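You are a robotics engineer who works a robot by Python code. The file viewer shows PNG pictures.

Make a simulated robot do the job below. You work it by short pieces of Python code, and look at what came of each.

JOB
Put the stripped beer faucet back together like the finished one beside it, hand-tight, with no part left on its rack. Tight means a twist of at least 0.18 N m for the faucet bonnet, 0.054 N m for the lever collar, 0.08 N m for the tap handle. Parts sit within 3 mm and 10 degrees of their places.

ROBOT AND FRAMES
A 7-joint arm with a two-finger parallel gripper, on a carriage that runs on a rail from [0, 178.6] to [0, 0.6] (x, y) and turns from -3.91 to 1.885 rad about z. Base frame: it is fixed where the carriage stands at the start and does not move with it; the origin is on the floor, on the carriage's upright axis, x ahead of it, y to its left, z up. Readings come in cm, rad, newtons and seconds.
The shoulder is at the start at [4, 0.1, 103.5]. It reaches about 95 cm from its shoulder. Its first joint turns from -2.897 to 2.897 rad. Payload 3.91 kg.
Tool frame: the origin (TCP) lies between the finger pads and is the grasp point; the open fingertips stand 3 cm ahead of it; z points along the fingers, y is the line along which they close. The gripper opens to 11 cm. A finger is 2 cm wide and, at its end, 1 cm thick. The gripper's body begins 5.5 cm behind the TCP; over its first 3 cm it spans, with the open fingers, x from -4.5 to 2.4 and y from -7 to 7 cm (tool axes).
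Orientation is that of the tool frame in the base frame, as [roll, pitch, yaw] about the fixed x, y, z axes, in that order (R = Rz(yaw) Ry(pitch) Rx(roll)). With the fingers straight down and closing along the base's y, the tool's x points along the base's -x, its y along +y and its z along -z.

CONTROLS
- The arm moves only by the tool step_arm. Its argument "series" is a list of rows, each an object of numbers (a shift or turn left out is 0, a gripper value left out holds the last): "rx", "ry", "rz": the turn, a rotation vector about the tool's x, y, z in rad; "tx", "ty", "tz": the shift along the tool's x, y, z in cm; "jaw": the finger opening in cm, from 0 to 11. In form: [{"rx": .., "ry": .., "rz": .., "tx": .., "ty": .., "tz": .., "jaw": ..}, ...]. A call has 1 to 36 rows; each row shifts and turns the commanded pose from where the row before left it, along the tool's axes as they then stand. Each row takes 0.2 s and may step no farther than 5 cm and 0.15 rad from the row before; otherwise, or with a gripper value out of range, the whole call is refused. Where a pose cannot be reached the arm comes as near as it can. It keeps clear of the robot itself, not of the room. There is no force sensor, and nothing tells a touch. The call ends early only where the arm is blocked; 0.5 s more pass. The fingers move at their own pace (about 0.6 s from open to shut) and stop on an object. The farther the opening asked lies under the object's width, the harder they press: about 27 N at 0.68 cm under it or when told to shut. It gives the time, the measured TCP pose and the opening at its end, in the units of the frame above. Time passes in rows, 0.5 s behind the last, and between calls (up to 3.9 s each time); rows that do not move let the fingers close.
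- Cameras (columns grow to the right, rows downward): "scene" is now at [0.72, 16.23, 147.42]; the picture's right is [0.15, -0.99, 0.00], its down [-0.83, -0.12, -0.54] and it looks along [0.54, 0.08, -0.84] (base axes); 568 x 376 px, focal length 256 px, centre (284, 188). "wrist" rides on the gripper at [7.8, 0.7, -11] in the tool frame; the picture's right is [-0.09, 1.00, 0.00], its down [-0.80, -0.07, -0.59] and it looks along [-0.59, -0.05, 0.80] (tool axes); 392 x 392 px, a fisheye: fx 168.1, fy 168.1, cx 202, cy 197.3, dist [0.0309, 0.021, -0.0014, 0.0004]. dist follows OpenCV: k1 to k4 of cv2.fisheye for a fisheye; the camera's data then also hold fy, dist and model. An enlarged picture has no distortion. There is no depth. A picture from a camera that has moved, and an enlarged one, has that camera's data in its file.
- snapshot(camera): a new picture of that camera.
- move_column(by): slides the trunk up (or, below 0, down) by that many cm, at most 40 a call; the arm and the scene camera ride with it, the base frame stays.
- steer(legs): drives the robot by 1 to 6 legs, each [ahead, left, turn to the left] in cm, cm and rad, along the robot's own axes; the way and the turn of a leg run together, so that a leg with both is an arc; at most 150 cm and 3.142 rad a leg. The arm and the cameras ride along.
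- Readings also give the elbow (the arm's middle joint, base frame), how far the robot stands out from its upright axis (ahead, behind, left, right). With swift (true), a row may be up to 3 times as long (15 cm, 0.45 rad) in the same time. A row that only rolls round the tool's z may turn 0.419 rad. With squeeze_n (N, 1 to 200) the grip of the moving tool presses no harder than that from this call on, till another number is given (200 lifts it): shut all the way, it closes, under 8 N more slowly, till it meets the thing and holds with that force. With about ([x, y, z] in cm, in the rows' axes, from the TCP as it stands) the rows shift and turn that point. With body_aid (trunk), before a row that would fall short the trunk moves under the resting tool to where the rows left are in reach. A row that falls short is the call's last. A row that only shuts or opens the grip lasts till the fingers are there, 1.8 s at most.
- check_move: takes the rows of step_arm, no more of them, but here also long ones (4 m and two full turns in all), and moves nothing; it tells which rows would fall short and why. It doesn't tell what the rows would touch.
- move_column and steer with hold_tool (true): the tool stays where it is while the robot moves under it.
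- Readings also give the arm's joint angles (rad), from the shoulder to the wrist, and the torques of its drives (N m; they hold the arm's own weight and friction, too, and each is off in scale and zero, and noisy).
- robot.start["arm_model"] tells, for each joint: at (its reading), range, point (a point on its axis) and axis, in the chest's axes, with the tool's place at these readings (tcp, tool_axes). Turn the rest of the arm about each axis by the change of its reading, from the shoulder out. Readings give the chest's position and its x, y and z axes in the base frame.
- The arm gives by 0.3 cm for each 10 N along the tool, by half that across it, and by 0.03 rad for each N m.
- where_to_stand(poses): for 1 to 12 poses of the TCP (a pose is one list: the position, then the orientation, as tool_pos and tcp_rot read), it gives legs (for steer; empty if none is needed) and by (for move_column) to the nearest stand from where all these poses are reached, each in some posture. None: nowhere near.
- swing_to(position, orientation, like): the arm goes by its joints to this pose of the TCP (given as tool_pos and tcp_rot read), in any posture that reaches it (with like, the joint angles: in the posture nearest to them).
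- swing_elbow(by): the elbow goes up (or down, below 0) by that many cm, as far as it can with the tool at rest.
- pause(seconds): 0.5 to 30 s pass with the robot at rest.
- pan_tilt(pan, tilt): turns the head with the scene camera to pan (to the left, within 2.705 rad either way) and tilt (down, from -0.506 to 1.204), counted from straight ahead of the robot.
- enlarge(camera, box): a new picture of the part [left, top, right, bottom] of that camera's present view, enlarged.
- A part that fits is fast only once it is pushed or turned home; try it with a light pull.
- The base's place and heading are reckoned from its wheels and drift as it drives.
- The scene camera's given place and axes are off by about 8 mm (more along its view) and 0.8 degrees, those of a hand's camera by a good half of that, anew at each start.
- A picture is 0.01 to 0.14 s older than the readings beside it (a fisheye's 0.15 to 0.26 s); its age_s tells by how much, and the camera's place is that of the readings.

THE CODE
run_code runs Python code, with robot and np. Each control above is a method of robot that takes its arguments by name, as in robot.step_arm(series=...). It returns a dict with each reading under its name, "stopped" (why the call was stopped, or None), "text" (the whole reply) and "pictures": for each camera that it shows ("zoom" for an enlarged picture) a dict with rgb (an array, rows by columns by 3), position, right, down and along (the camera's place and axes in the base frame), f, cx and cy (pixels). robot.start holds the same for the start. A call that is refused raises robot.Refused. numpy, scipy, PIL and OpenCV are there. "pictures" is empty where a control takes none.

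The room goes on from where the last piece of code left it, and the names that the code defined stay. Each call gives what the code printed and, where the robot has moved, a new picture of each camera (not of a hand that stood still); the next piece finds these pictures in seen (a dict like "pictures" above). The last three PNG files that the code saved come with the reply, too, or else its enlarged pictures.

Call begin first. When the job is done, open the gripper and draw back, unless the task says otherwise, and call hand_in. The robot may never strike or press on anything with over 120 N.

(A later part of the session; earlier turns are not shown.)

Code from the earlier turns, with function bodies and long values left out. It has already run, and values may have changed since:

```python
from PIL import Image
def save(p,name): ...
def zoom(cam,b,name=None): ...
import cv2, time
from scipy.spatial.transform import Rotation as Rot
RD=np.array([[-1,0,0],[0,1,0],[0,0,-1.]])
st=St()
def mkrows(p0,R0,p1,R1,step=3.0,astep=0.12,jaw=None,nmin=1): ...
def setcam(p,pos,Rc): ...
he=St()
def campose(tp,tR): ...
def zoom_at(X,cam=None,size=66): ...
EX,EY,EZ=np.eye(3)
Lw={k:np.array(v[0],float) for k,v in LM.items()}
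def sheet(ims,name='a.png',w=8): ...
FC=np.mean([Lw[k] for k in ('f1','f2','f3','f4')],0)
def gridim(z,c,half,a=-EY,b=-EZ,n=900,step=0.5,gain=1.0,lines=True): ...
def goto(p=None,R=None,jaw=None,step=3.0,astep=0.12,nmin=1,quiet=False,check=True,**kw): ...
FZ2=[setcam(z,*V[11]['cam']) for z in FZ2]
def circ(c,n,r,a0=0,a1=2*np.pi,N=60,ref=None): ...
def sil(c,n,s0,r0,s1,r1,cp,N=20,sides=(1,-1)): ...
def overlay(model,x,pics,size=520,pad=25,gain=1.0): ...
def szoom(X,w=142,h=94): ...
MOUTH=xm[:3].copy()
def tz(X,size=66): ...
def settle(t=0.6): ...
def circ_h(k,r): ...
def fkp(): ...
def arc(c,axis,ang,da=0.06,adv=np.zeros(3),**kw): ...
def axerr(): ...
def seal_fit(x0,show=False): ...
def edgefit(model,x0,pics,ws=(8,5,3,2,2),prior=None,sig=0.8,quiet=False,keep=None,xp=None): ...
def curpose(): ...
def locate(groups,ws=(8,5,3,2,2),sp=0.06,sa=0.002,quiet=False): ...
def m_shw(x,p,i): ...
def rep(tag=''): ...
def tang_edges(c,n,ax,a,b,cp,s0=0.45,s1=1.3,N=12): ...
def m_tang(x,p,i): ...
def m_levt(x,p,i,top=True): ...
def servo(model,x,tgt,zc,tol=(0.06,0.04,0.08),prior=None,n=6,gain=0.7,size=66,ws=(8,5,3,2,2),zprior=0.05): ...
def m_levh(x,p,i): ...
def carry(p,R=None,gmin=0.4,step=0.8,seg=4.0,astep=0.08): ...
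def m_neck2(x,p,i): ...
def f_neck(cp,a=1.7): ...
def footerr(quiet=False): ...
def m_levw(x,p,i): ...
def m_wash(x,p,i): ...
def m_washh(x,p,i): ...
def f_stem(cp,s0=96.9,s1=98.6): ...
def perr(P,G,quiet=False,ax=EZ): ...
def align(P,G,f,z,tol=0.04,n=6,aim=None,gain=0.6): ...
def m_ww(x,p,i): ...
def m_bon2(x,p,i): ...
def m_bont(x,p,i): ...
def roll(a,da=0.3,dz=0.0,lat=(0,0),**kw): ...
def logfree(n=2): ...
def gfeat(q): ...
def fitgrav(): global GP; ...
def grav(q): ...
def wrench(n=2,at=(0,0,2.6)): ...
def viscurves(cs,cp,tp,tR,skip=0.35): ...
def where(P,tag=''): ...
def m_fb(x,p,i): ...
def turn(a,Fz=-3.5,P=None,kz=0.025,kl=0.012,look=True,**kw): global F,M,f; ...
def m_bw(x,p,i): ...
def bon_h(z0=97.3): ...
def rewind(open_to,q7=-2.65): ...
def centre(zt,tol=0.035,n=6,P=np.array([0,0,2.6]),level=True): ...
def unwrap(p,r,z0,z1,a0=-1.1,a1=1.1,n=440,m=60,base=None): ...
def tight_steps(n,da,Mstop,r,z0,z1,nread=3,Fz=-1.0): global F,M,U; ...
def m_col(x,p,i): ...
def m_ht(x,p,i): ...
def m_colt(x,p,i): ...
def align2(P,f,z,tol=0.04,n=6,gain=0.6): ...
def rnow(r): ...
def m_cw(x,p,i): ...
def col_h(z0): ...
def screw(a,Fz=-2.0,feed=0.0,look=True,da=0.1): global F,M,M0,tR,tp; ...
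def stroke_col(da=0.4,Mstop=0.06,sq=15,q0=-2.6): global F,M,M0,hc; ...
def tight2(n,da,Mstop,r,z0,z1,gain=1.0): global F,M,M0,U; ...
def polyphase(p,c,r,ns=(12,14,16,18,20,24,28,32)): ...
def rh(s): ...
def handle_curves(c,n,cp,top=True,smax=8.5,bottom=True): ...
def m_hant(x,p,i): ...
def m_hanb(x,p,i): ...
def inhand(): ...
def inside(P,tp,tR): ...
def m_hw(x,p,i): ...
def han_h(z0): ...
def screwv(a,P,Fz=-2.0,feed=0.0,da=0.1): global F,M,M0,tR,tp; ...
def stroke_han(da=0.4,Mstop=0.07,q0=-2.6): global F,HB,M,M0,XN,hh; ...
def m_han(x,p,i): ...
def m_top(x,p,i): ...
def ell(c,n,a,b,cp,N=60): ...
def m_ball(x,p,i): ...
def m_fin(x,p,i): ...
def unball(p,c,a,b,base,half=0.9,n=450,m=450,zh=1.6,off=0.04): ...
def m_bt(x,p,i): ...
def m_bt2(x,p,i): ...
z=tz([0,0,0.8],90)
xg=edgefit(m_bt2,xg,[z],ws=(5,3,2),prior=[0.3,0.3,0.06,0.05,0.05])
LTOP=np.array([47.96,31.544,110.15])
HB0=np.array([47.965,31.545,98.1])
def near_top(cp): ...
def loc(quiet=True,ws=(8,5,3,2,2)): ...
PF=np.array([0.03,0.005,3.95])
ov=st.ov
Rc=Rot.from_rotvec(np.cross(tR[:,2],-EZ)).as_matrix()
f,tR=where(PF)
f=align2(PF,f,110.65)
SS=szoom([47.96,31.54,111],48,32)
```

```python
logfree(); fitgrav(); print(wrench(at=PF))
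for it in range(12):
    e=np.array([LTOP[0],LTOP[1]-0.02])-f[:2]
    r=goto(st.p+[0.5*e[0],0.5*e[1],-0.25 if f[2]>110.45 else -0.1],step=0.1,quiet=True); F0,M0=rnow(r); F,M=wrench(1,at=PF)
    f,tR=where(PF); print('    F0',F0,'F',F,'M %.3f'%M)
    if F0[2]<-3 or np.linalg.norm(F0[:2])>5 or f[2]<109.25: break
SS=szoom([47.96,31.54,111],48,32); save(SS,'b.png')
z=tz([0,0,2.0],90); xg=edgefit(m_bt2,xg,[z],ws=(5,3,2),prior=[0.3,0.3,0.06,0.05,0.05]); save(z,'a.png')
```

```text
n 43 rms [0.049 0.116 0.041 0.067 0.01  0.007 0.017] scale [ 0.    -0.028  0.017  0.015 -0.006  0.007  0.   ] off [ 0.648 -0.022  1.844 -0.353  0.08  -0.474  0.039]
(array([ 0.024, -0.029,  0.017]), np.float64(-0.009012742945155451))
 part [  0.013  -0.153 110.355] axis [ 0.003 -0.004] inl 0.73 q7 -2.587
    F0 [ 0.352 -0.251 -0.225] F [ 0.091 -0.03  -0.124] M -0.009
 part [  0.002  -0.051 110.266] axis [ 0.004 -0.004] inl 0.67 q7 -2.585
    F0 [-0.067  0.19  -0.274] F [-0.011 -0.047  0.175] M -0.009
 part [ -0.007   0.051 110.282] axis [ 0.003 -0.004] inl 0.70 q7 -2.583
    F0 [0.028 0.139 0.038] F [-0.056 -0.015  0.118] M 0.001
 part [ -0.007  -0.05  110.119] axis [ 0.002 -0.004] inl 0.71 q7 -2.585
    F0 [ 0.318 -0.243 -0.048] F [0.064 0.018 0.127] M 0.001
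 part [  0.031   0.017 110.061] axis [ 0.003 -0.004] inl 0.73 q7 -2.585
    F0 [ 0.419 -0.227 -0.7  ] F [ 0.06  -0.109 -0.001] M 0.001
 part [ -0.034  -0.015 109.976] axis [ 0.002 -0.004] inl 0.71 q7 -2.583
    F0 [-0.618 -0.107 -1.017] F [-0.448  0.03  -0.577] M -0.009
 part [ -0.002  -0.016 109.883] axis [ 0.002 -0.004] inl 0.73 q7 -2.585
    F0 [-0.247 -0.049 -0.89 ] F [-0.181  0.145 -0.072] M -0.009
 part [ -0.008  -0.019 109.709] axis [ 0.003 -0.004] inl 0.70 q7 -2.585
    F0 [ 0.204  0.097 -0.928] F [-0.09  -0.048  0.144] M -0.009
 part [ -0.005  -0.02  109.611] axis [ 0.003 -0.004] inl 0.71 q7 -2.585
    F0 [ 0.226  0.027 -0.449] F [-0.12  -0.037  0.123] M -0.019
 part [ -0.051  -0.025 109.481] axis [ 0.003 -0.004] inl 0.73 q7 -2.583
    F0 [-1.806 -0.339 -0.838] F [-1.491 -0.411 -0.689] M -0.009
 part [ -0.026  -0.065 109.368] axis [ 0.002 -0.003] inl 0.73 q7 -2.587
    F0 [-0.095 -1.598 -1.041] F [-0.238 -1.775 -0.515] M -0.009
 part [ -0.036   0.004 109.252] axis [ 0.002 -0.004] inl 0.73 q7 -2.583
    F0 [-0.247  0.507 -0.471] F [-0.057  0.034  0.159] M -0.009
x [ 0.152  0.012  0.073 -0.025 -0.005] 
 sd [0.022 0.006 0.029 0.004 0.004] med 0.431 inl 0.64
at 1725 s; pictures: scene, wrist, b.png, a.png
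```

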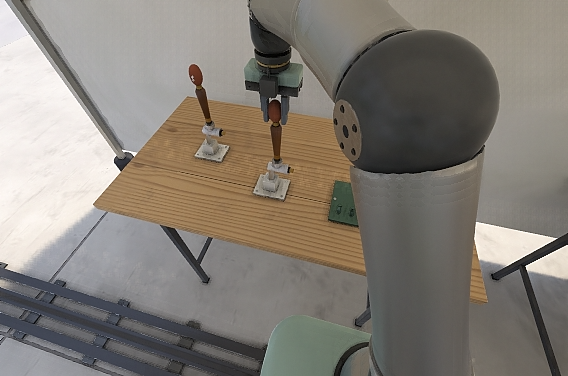

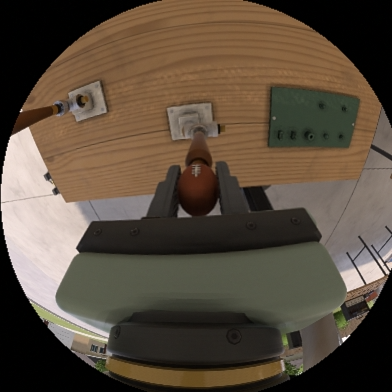

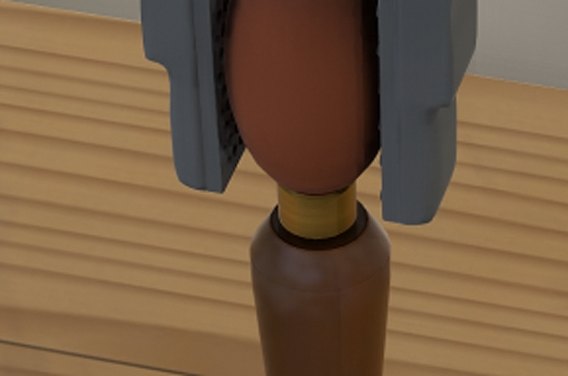

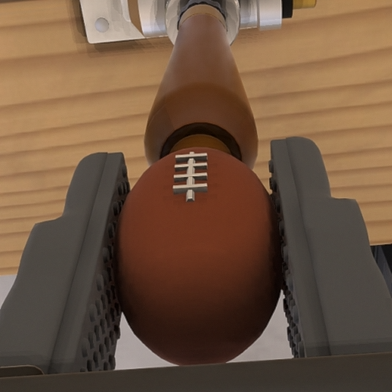

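```python
for it in range(3):
    r=goto(st.p+[0,0,0.15 if it==0 else 0.6],step=0.15,quiet=True); F0,M0=rnow(r); F,M=wrench(1,at=PF); f,tR=where(PF); print('    F0',F0,'F',F,'M %.3f'%M)
    if F0[2]>4: break
def lace_tool():
    z=tz([0,0,0.8],90); x=edgefit(m_bt2,xg,[z],ws=(5,3,2),prior=[0.3,0.3,0.06,0.05,0.05],quiet=True)
    im,an,zc=unball(z,x[:3],1.69,2.9,0.0,zh=1.2); return x,im,an
xg,im,an=lace_tool(); print(xg,np.degrees(an)); Image.fromarray(im).save('a.png')
```

```text
part [ -0.027   0.003 109.425] axis [ 0.002 -0.004] inl 0.71 q7 -2.583
    F0 [-0.174 -0.189  0.722] F [-0.075  0.093  0.008] M -0.009
 part [ -0.042  -0.001 110.11 ] axis [ 0.004 -0.004] inl 0.74 q7 -2.583
    F0 [ 0.03  -0.217  0.199] F [ 0.065 -0.088 -0.311] M -0.019
 part [ -0.051   0.012 110.693] axis [ 0.002 -0.004] inl 0.72 q7 -2.581
    F0 [ 0.08  -0.354  0.391] F [ 0.048  0.007 -0.086] M -0.009
[ 0.141  0.018  0.07  -0.022 -0.005] 0.18092297492496276
at 1735 s; pictures: scene, wrist, a.png
```

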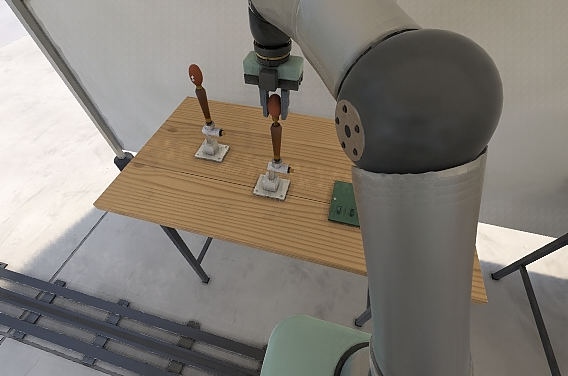

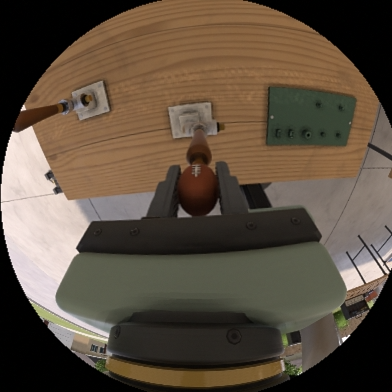

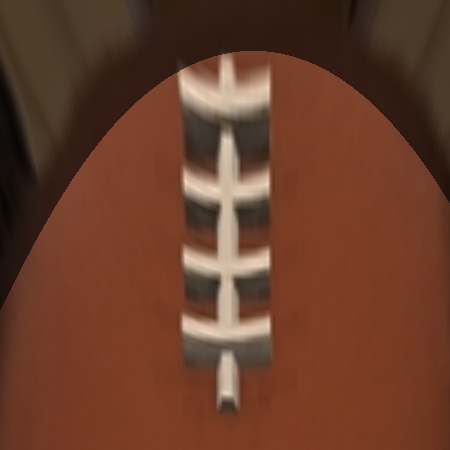

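```python
goto(st.p+[0,0,0.5],step=0.25,quiet=True)
roll(np.pi,da=0.15); settle(0.5); f,tR=where(PF)
Rc=RD@tR.T; print(Rot.from_matrix(Rc).as_rotvec())
goto(st.p,Rc@st.R,quiet=True); settle(0.5); f,tR=where(PF)
PF=np.array([0.05,0.0,3.92])
f,tR=where(PF); f=align2(PF,f,110.55); tp,tR=loc(); print(tR, np.degrees(np.arctan2(tR[1,0],tR[0,0])))
logfree(); fitgrav(); print(wrench(at=PF))
z=tz([0,0,2.0],90); save(z,'a.png')
```

```text
part [ -0.018   0.032 111.16 ] axis [-0.    -0.003] inl 0.81 q7 0.351
[ 0.003 -0.     0.005]
 part [ -0.018   0.03  111.163] axis [-0.    -0.003] inl 0.82 q7 0.351
 part [ -0.038   0.025 111.192] axis [-0.    -0.003] inl 0.82 q7 0.351
 part [ -0.148   0.023 110.502] axis [ 0.    -0.002] inl 0.74 q7 0.349
 part [ -0.15    0.017 110.601] axis [-0.    -0.002] inl 0.79 q7 0.351
 part [  0.065  -0.033 110.585] axis [ 0.    -0.002] inl 0.86 q7 0.347
 part [  0.05    0.068 110.451] axis [-0.    -0.002] inl 0.77 q7 0.347
 part [  0.069  -0.027 110.558] axis [ 0.    -0.002] inl 0.77 q7 0.347
 part [ -0.032  -0.055 110.561] axis [-0.    -0.002] inl 0.78 q7 0.347
[[-1.     0.004 -0.   ]
 [ 0.004  1.    -0.002]
 [ 0.    -0.002 -1.   ]] 179.7425787099129
n 44 rms [0.05  0.115 0.041 0.066 0.009 0.007 0.017] scale [ 0.    -0.028  0.017  0.015 -0.007  0.006  0.   ] off [ 0.65  -0.026  1.848 -0.328  0.079 -0.507  0.039]
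(array([-0.014, -0.   , -0.074]), np.float64(-0.013529544330805051))
at 1750 s; pictures: scene, wrist, a.png
```

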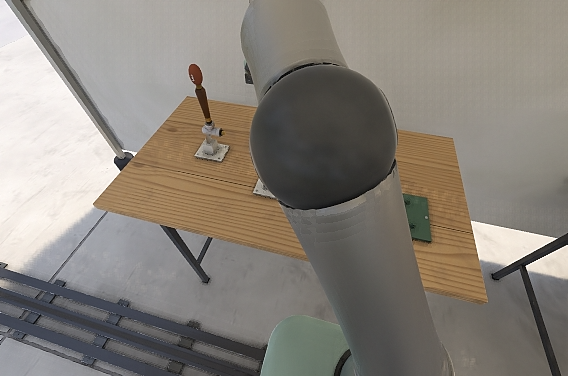

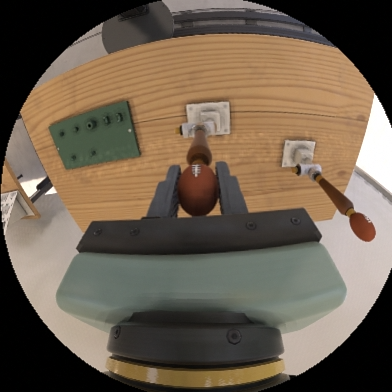

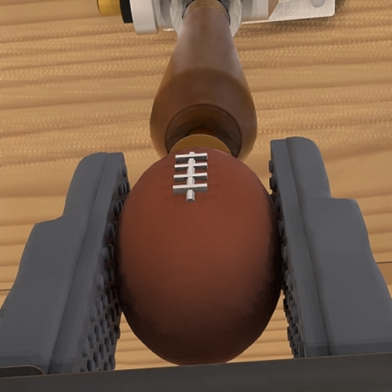

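```python
for it in range(22):
    e=np.array([LTOP[0],LTOP[1]])-f[:2]
    lat=0.4*e if f[2]>109.9 else np.clip(-0.015*F[:2],-0.04,0.04)
    r=goto(st.p+[lat[0],lat[1],-0.12 if f[2]>109.35 else -0.07],step=0.1,quiet=True); F0,M0=rnow(r); F,M=wrench(1,at=PF)
    f,tR=where(PF); print('    F0',F0,'F',F,'M %.3f'%M)
    if F0[2]<-5 or np.linalg.norm(F0[:2])>5 or f[2]<108.9: break
z=tz([0,0,2.0],90); xg=edgefit(m_bt2,xg,[z],ws=(5,3,2),prior=[0.3,0.3,0.06,0.05,0.05]); save(z,'a.png')
```

```text
part [  0.043   0.072 110.539] axis [ 0.    -0.002] inl 0.82 q7 0.349
    F0 [ 0.296 -0.215 -0.043] F [ 0.002 -0.074 -0.061] M -0.009
 part [  0.073  -0.03  110.417] axis [-0.    -0.002] inl 0.75 q7 0.347
    F0 [ 0.382 -0.302 -0.27 ] F [-0.056  0.062  0.103] M -0.019
 part [  0.043   0.073 110.312] axis [-0.    -0.002] inl 0.80 q7 0.347
    F0 [ 0.119  0.215 -0.68 ] F [ 0.025 -0.072 -0.017] M -0.008
 part [ -0.012  -0.055 110.122] axis [-0.    -0.002] inl 0.78 q7 0.347
    F0 [-0.415 -0.042  0.255] F [ 0.012 -0.032  0.059] M -0.009
 part [  0.046   0.067 110.043] axis [ 0.    -0.003] inl 0.84 q7 0.347
    F0 [-0.331  0.41   0.229] F [ 0.169  0.084 -0.362] M -0.009
 part [  0.019   0.01  109.84 ] axis [-0.    -0.003] inl 0.80 q7 0.347
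    F0 [-0.362  0.129  0.014] F [ 0.055 -0.046 -0.017] M -0.008
 part [  0.013   0.012 109.743] axis [ 0.    -0.003] inl 0.86 q7 0.346
    F0 [ 0.208  0.111 -0.634] F [ 0.098 -0.092  0.084] M -0.019
 part [  0.015   0.004 109.591] axis [ 0.    -0.002] inl 0.82 q7 0.346
    F0 [ 0.111  0.091 -0.626] F [-0.022  0.001  0.299] M 0.011
 part [  0.019   0.007 109.473] axis [-0.    -0.002] inl 0.76 q7 0.346
    F0 [ 0.134  0.337 -0.654] F [ 0.1   -0.03   0.037] M -0.009
 part [ -0.043  -0.011 109.445] axis [ 0.001 -0.002] inl 0.78 q7 0.346
    F0 [ 0.205 -0.188 -0.386] F [-0.054 -0.029 -0.087] M -0.009
 part [ -0.062  -0.01  109.375] axis [ 0.001 -0.002] inl 0.80 q7 0.346
    F0 [ 0.118 -0.223 -0.35 ] F [-0.138 -0.108 -0.075] M -0.019
 part [ -0.051  -0.018 109.197] axis [ 0.001 -0.002] inl 0.81 q7 0.346
    F0 [ 0.113 -0.083 -0.747] F [-0.13  -0.017 -0.091] M -0.008
 part [ -0.038   0.003 109.194] axis [0.003 0.002] inl 0.78 q7 0.344
    F0 [ 0.381 -2.289 -4.514] F [ 0.142 -2.073 -2.872] M -0.019
 part [ -0.037   0.005 109.185] axis [0.002 0.001] inl 0.77 q7 0.344
    F0 [-0.258 -0.886 -5.238] F [ 0.056 -0.989 -4.932] M -0.009
x [ 0.148  0.014  0.066 -0.035 -0.004] 
 sd [0.022 0.006 0.029 0.004 0.004] med 0.428 inl 0.65
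at 1774 s; pictures: scene, wrist, a.png
```

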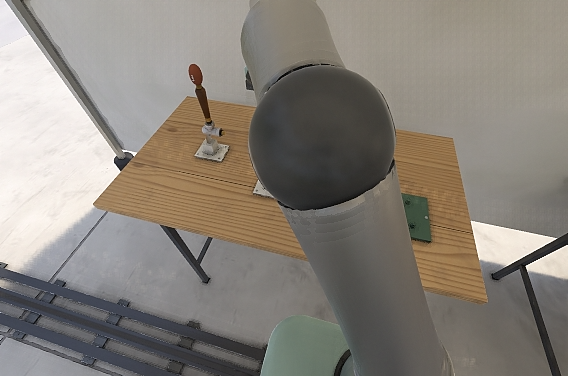

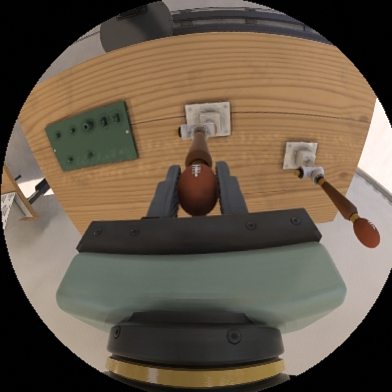

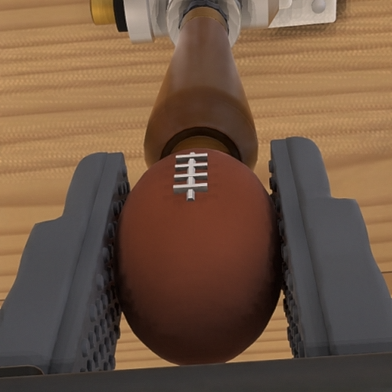

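```python
for it in range(5):
    lat=np.clip(-0.012*F[:2],-0.03,0.03)
    r=goto(st.p+[lat[0],lat[1],-0.08],step=0.1,quiet=True); F0,M0=rnow(r); F,M=wrench(1,at=PF)
    f,tR=where(PF); print('    F0',F0,'F',F,'M %.3f'%M)
    if F0[2]<-11 or np.linalg.norm(F0[:2])>5: break
z=tz([0,0,2.0],90); xg=edgefit(m_bt2,xg,[z],ws=(5,3,2),prior=[0.3,0.3,0.06,0.05,0.05],quiet=True); print(xg)
print('pull')
for it in range(10):
    r=goto(st.p+[0,0,0.09],step=0.1,quiet=True); F0,M0=rnow(r); F,M=wrench(1,at=PF)
    f,tR=where(PF); print('    F0',F0,'F',F,'M %.3f'%M)
    if F0[2]>2.5 or f[2]>109.42: break
z=tz([0,0,2.0],90); xg=edgefit(m_bt2,xg,[z],ws=(5,3,2),prior=[0.3,0.3,0.06,0.05,0.05]); save(z,'a.png')
```

```text
part [ -0.051  -0.007 109.195] axis [0.004 0.001] inl 0.77 q7 0.342
    F0 [ 0.165 -0.425 -4.752] F [ 0.222 -0.456 -4.703] M -0.019
 part [ -0.047  -0.007 109.188] axis [0.004 0.002] inl 0.77 q7 0.342
    F0 [ 0.451 -0.616 -8.204] F [ 0.231 -0.597 -6.852] M -0.019
 part [ -0.047  -0.001 109.193] axis [0.005 0.001] inl 0.78 q7 0.346
    F0 [-0.222  0.924 -9.145] F [ 0.09   0.383 -8.952] M -0.009
 part [ -0.045   0.002 109.192] axis [0.005 0.001] inl 0.75 q7 0.346
    F0 [  0.251   0.927 -12.402] F [ -0.01    0.465 -11.079] M -0.009
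[ 0.156  0.014  0.061 -0.034 -0.004]
pull
 part [ -0.045   0.005 109.194] axis [0.005 0.001] inl 0.76 q7 0.346
    F0 [ 0.012  0.672 -8.12 ] F [ 0.013  0.633 -8.874] M -0.029
 part [ -0.046   0.007 109.193] axis [0.005 0.001] inl 0.76 q7 0.346
    F0 [-0.103  0.607 -8.838] F [-0.072  0.652 -8.748] M -0.009
 part [ -0.046   0.009 109.189] axis [0.004 0.001] inl 0.76 q7 0.346
    F0 [ 0.065  0.785 -6.038] F [-0.176  0.815 -6.553] M 0.001
 part [ -0.038   0.018 109.186] axis [0.004 0.001] inl 0.77 q7 0.346
    F0 [-0.004  0.953 -3.982] F [-0.165  0.981 -4.601] M 0.001
 part [ -0.054   0.012 109.192] axis [0.003 0.002] inl 0.77 q7 0.346
    F0 [ 0.579 -0.294 -3.243] F [-0.075 -0.046 -2.908] M -0.019
 part [ -0.048   0.019 109.195] axis [0.002 0.002] inl 0.78 q7 0.344
    F0 [-0.192 -0.293 -0.085] F [-0.13  -0.144 -0.153] M 0.001
 part [ -0.046   0.023 109.186] axis [0.002 0.002] inl 0.78 q7 0.344
    F0 [ 0.154 -0.064  2.608] F [0.193 0.148 2.72 ] M 0.001
x [ 0.145  0.01   0.061 -0.035 -0.007] 
 sd [0.022 0.006 0.029 0.004 0.004] med 0.383 inl 0.64
at 1806 s; pictures: scene, wrist, a.png
```

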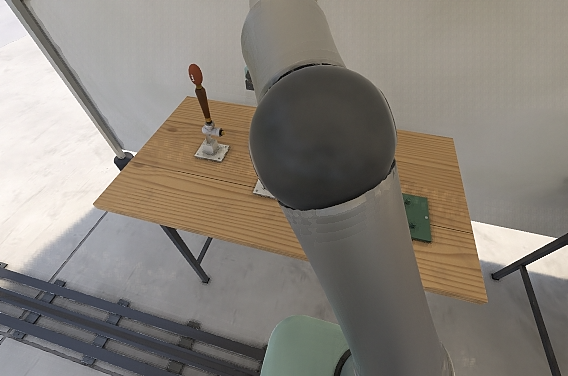

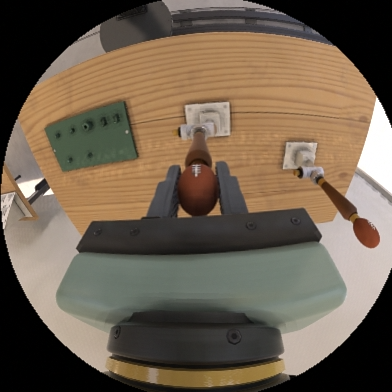

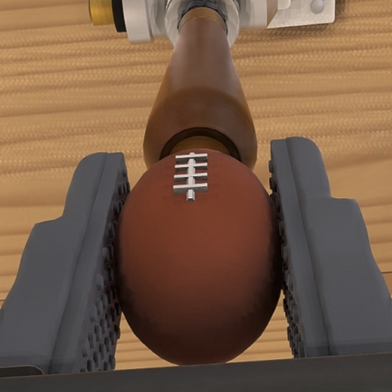

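```python
r=goto(st.p+[0,0,-0.09],step=0.1,quiet=True); print(rnow(r))
goto(jaw=6.0,nmin=4,quiet=True); st.held=None; settle(0.5)
goto(st.p+[0,0,8.5],step=1.0); settle(0.5); tp,tR=loc()
z=setcam(zoom_at([47.96,31.54,112.9],None,50),*campose(tp,tR))
x=edgefit(lambda x,p,i:[ell(x[:3],EZ,1.69,2.9,p['position'])],[47.96,31.54,112.95],[z],ws=(5,3,2),prior=[0.05,0.1,0.3])
sheet(overlay(lambda x,p,i:[ell(x[:3],EZ,1.69,2.9,p['position'])],x,[z],size=600,pad=80),'a.png')
print([ (k,FZ2[k]['position'],FZ2[k]['along'],FZ2[k]['down']) for k in range(len(FZ2))])
```

```text
(array([0.33 , 0.176, 2.723]), np.float64(0.011414647378783263))
t 1814.5 pos [47.98, 31.56, 121.65] err [ 0.072  0.186 -0.189] aerr [ 0.005  0.003 -0.005] gap 5.97 q [-1.119, 0.49, -0.829, 1.143, 0.358, 1.646, 0.38] stop None
x [ 47.923  31.543 112.905] 
 sd [0.016 0.005 0.037] med 0.338 inl 0.87
[(0, array([ 26.805,  57.967, 116.37 ]), array([ 0.985, -0.045,  0.169]), array([-0.172, -0.075,  0.982])), (1, array([ 26.805,  57.967, 116.37 ]), array([ 0.985, -0.045,  0.169]), array([-0.172, -0.075,  0.982])), (2, array([ 26.805,  57.967, 116.37 ]), array([ 0.985, -0.045,  0.169]), array([-0.172, -0.075,  0.982])), (3, array([ 26.805,  57.967, 116.37 ]), array([ 0.985, -0.045,  0.169]), array([-0.172, -0.075,  0.982]))]
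at 1815 s; pictures: scene, wrist, a.png
```

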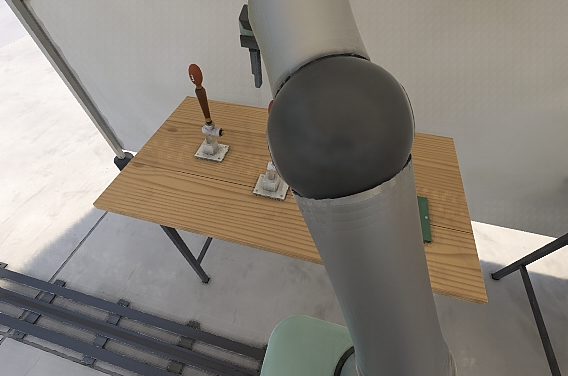

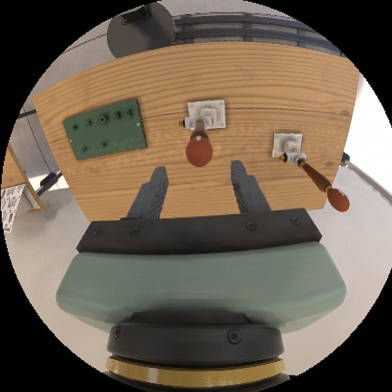

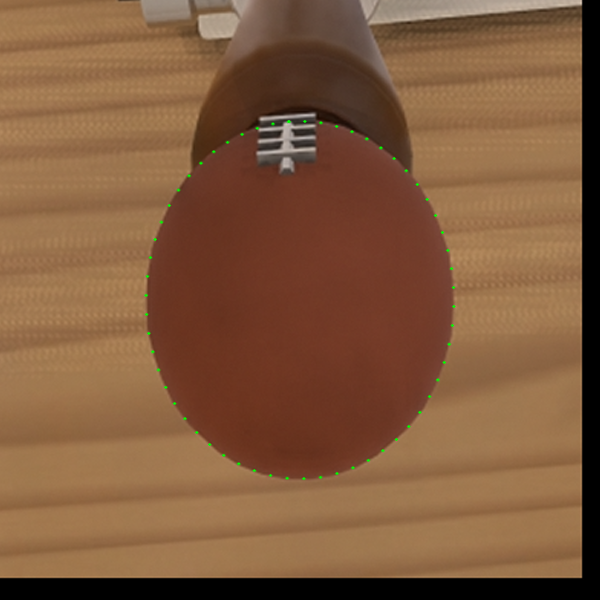

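```python
st.p,st.R=curpose()
goto([48,12,124],RD,step=2.0,quiet=True); goto([48,0,122],RD,step=2.0); settle(0.5)
ims=[]
for c in ([47.96,31.54],[58.08,56.48]):
    for zc,w,h in ((111.5,60,40),(96,60,40)):
        ims.append(szoom([*c,zc],w,h))
sheet([p['rgb'] for p in ims],'a.png',2); SC=ims
```

```text
t 1819.2 pos [47.97, 0.23, 121.97] err [-0.03  0.23 -0.03] aerr [-0.004 -0.003 -0.001] gap 5.97 q [-0.867, 0.176, -1.004, 1.527, 0.147, 1.517, -0.138] stop None
at 1820 s; pictures: scene, wrist, a.png
```

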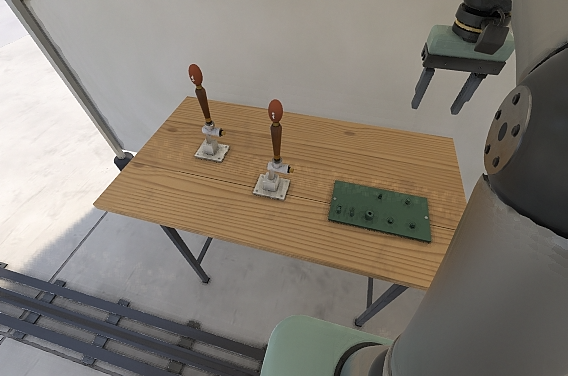

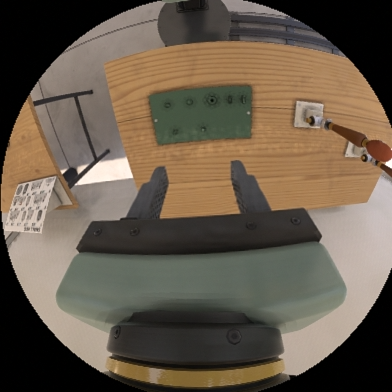

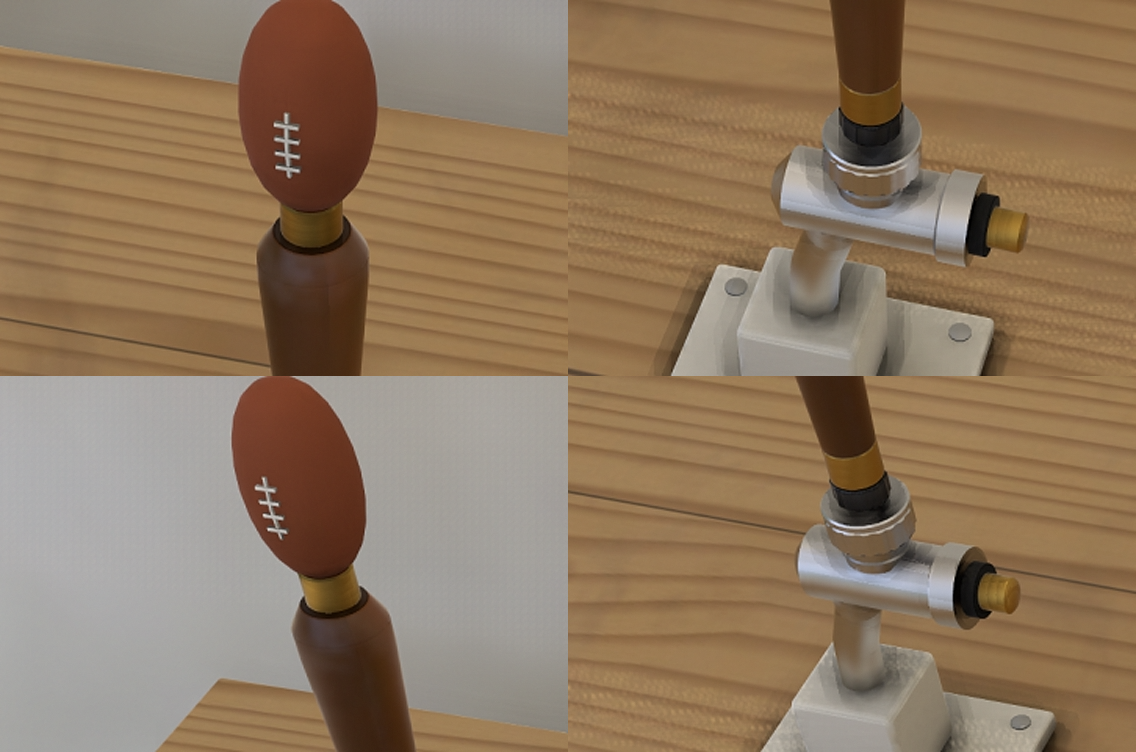

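```python
z=zoom('wrist',[0,170,66,236]); Image.fromarray(cv2.resize(z['rgb'][::-1,::-1].copy(),(1000,1000),interpolation=cv2.INTER_CUBIC)).save('a.png')
def viewpose(cp,yaw,pitch):
    zt=np.array([np.cos(yaw)*np.cos(pitch),np.sin(yaw)*np.cos(pitch),-np.sin(pitch)]); xt=np.array([-np.cos(yaw)*np.sin(pitch),-np.sin(yaw)*np.sin(pitch),-np.cos(pitch)])
    R=np.c_[xt,np.cross(zt,xt),zt]; return np.array(cp)-R@he.c,R
for cp,yaw,pitch in [([48,6,110],np.pi/2,0.6),([36,9,110],1.08,0.6),([40,7,108],1.25,0.65)]:
    p,R=viewpose(cp,yaw,pitch); print(p, robot.check_move(series=mkrows(st.p,st.R,p,R,4.5,0.14)[:36])['text'][:400])
```

```text
[ 48.862  19.416 109.896] every row is in reach
[ 43.084  20.426 109.896] every row is in reach
[ 45.042  19.439 107.225] every row is in reach
at 1820 s; pictures: scene, wrist, a.png
```

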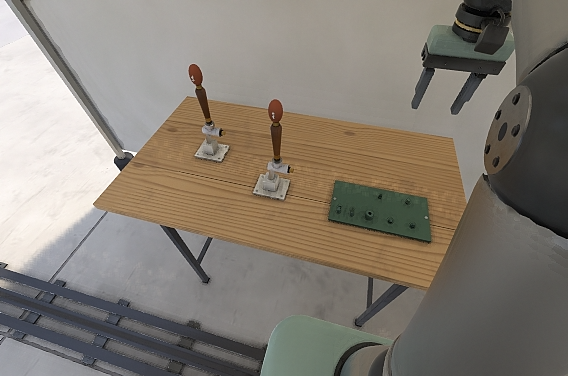

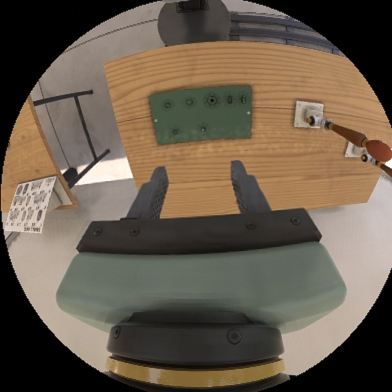

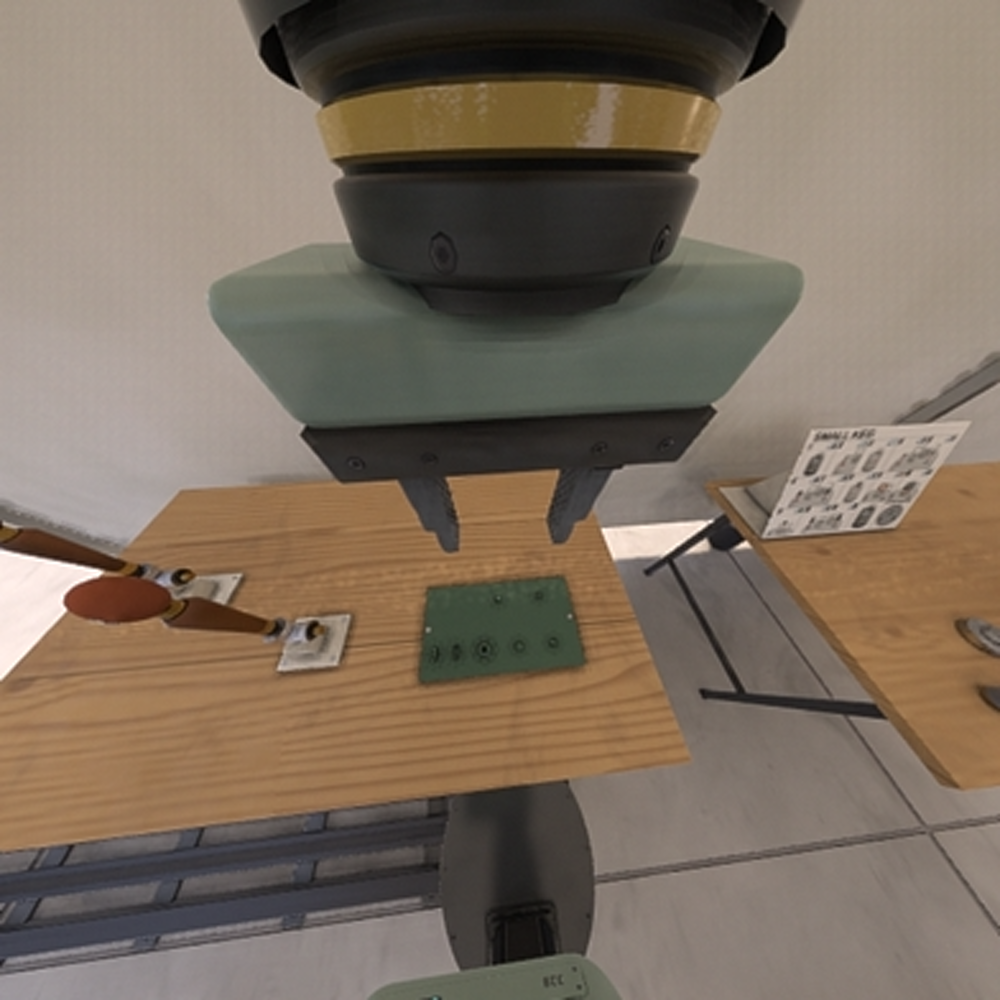

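```python
p,R=viewpose([35.5,8,111.5],1.08,0.5); print(p)
goto(p-R[:,2]*7,R,jaw=8,step=2,astep=0.1,quiet=True); goto(p,R,step=1.5); settle(0.7)
tp,tR=curpose(); cp=campose(tp,tR)[0]
G=[]
mouth=[circ(MOUTH,EY,1.408,-1.25,1.25,30,ref=cp)]+sil(MOUTH,EY,0.15,1.408,0.8,1.408,cp,N=8)
for c,size,cs in [([48,33.5,84.9],66,[circ_h(k,0.405) for k in('b1','b2','b3','b4')]),([48,28.6,94.5],66,mouth),(FC,66,[circ_h(k,0.405) for k in('f2','f3','f4')])]:
    v=viscurves(cs,cp,tp,tR)
    if v: G.append((c,size,[lambda cp,v=v:v]))
tp,tR=locate(G); cam=campose(tp,tR)
a=np.cross(EZ,[47.96-cp[0],31.54-cp[1],0]); a=-a/np.linalg.norm(a)
Z1=zoom_at([47.96,31.54,111.5],cam,70); Z2=zoom_at([47.96,31.0,96.5],cam,66)
Z3=zoom_at([58.08,56.48,111.5],cam,66); Z4=zoom_at([58.08,56,96.5],cam,66)
a2=np.cross(EZ,[58.08-cp[0],56.48-cp[1],0]); a2=-a2/np.linalg.norm(a2)
sheet([gridim(Z1,[47.96,31.54,111.7],4.5,a,-EZ,700,gain=1.3),gridim(Z2,[47.96,31.54,96],4.5,a,-EZ,700,gain=1.3),gridim(Z3,[58.08,56.48,111.7],4.5,a2,-EZ,700,gain=1.3),gridim(Z4,[58.08,56.48,96],4.5,a2,-EZ,700,gain=1.3)],'a.png',2)
```

```text
[ 42.557  19.376 112.736]
t 1824.5 pos [42.81, 19.64, 112.61] err [ 0.253  0.264 -0.126] aerr [-0.005 -0.    -0.001] gap 7.92 q [-1.758, -0.702, -1.229, 2.335, 0.068, 0.178, -0.845] stop None
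true [ 42.803  19.681 112.739] true-cmd [0.246 0.305 0.003] [-5.742 -0.224 -6.048] corr [0.021 0.009 0.027] [-0.332  0.12  -4.709] inl 0.68
at 1825 s; pictures: scene, wrist, a.png
```

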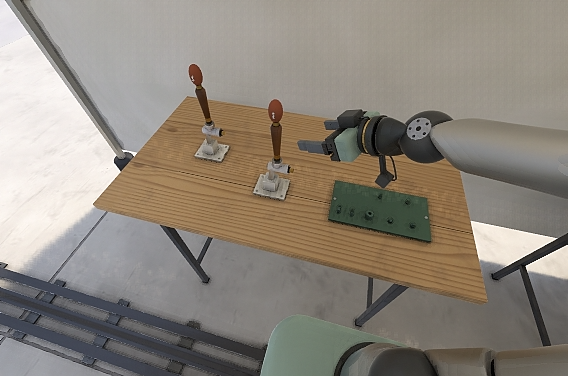

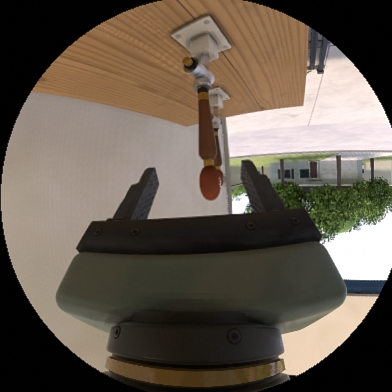

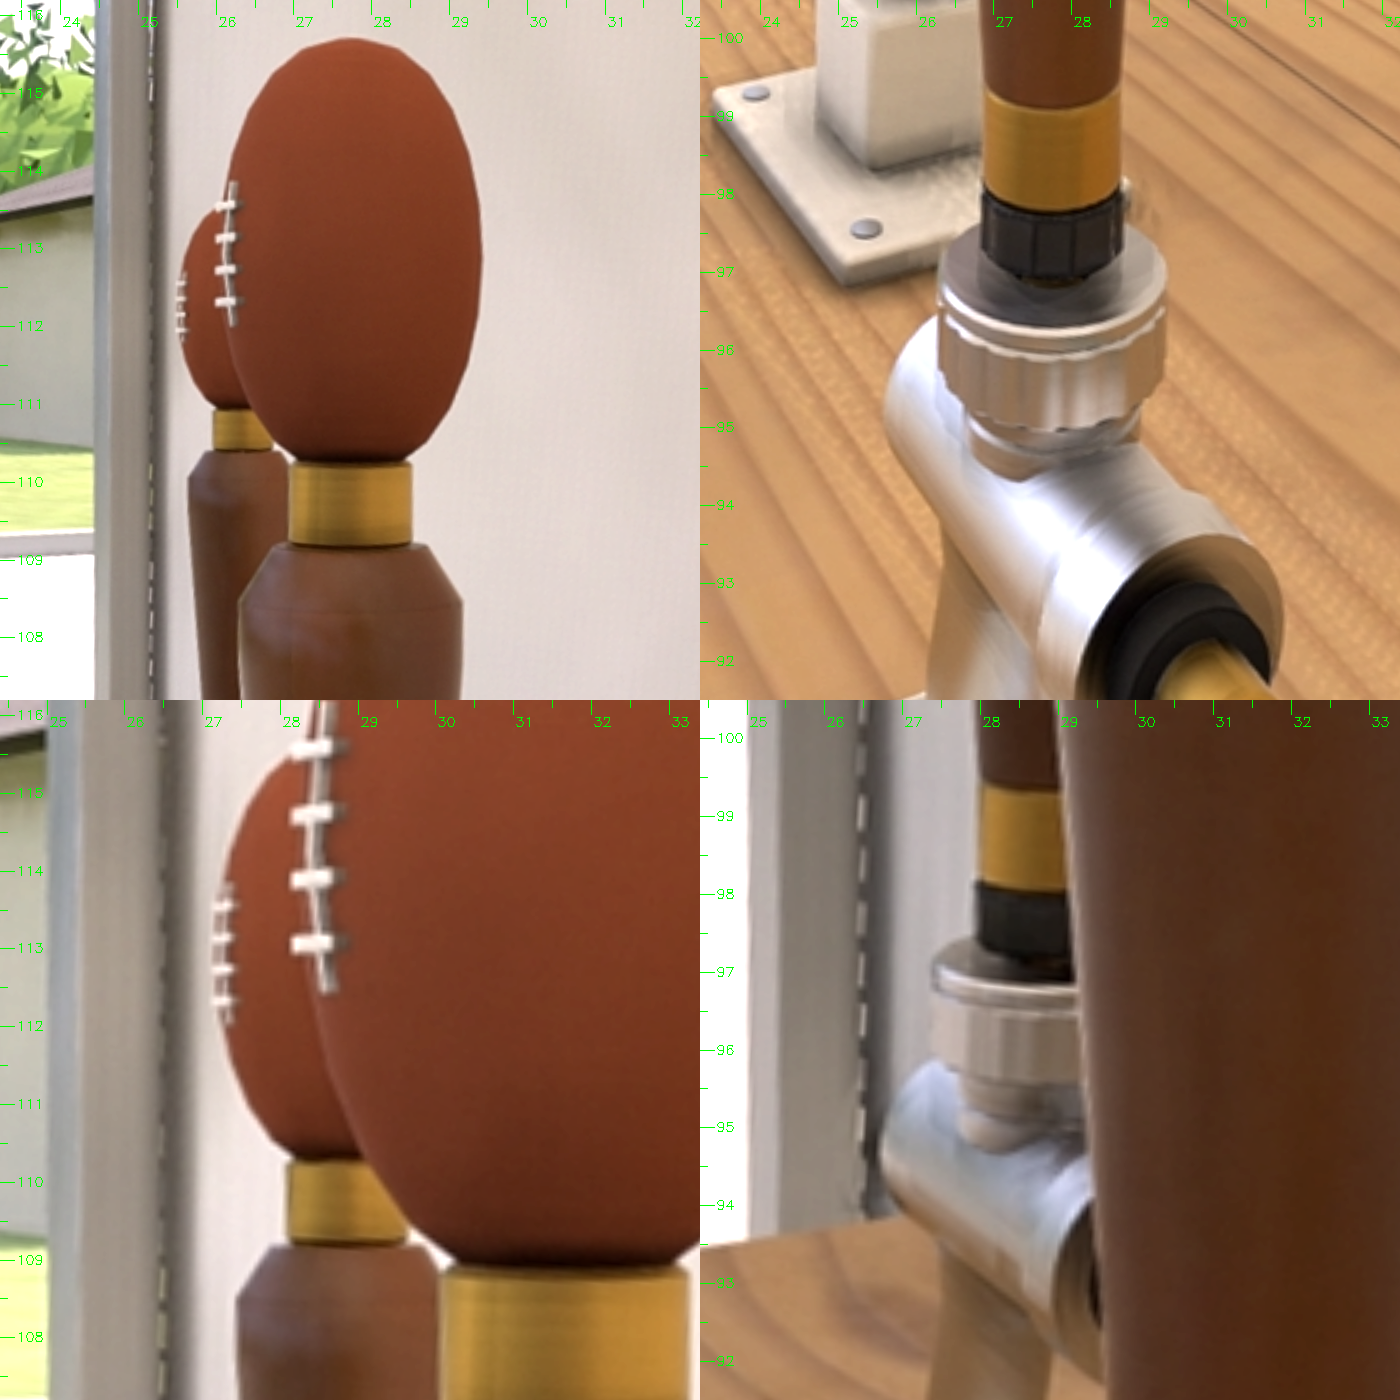

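```python
st.p,st.R=curpose()
goto(st.p-st.R[:,2]*10,step=1.5,quiet=True); goto([48,0,122],RD,jaw=8,step=2,astep=0.1); settle(5)
ims=[]
for c in ([47.98,31.55],[58.08,56.48]):
    s=szoom([c[0],c[1]-1,96],60,40); ims.append(gridim(s,[c[0],c[1]-1.5,96],4.5,-EY,-EZ,640,gain=1.2))
for c in ([47.98,31.55],[58.08,56.48]):
    s=szoom([c[0],c[1],112],72,48); ims.append(gridim(s,[c[0],c[1],112],4.5,-EY,-EZ,640,gain=1.2))
sheet(ims,'a.png',2)
s=szoom([48,0,85],130,86); save(s,'b.png')
```

```text
t 1830.4 pos [47.85, -0.12, 122.1] err [-0.15 -0.12  0.1 ] aerr [ 0.006 -0.    -0.002] gap 7.92 q [-0.838, 0.175, -0.983, 1.524, 0.15, 1.524, -0.143] stop None
at 1835 s; pictures: scene, wrist, a.png, b.png
```

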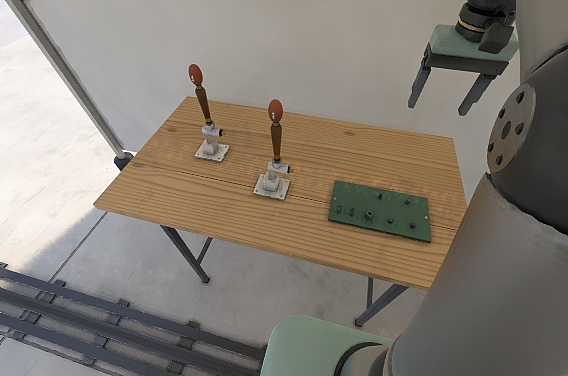

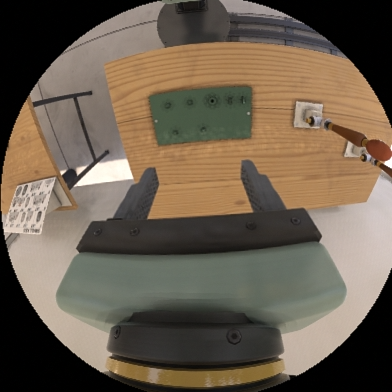

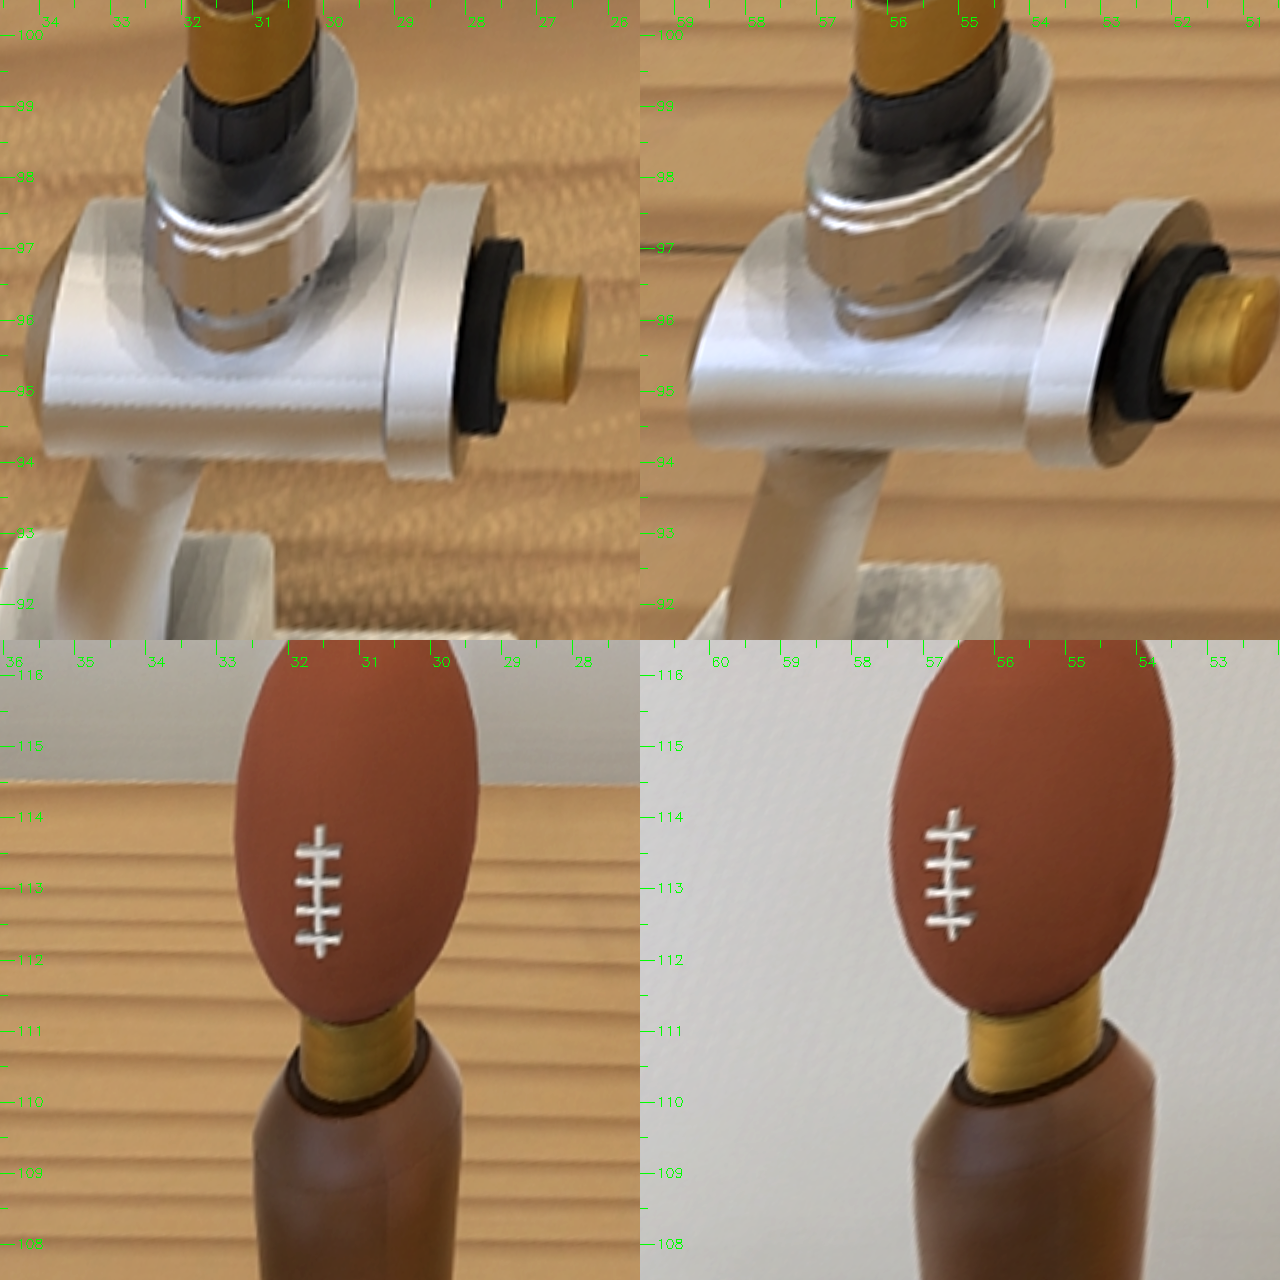

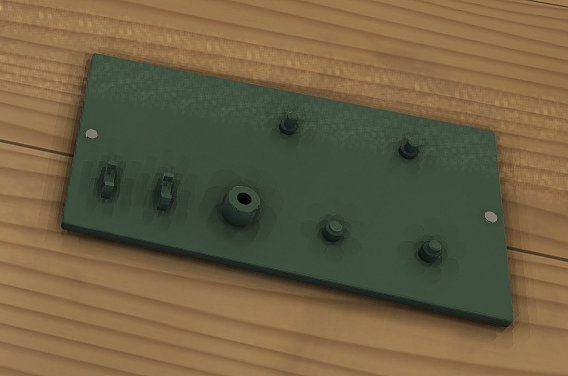

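Request:
hand_in()

```text
Handed in.
```

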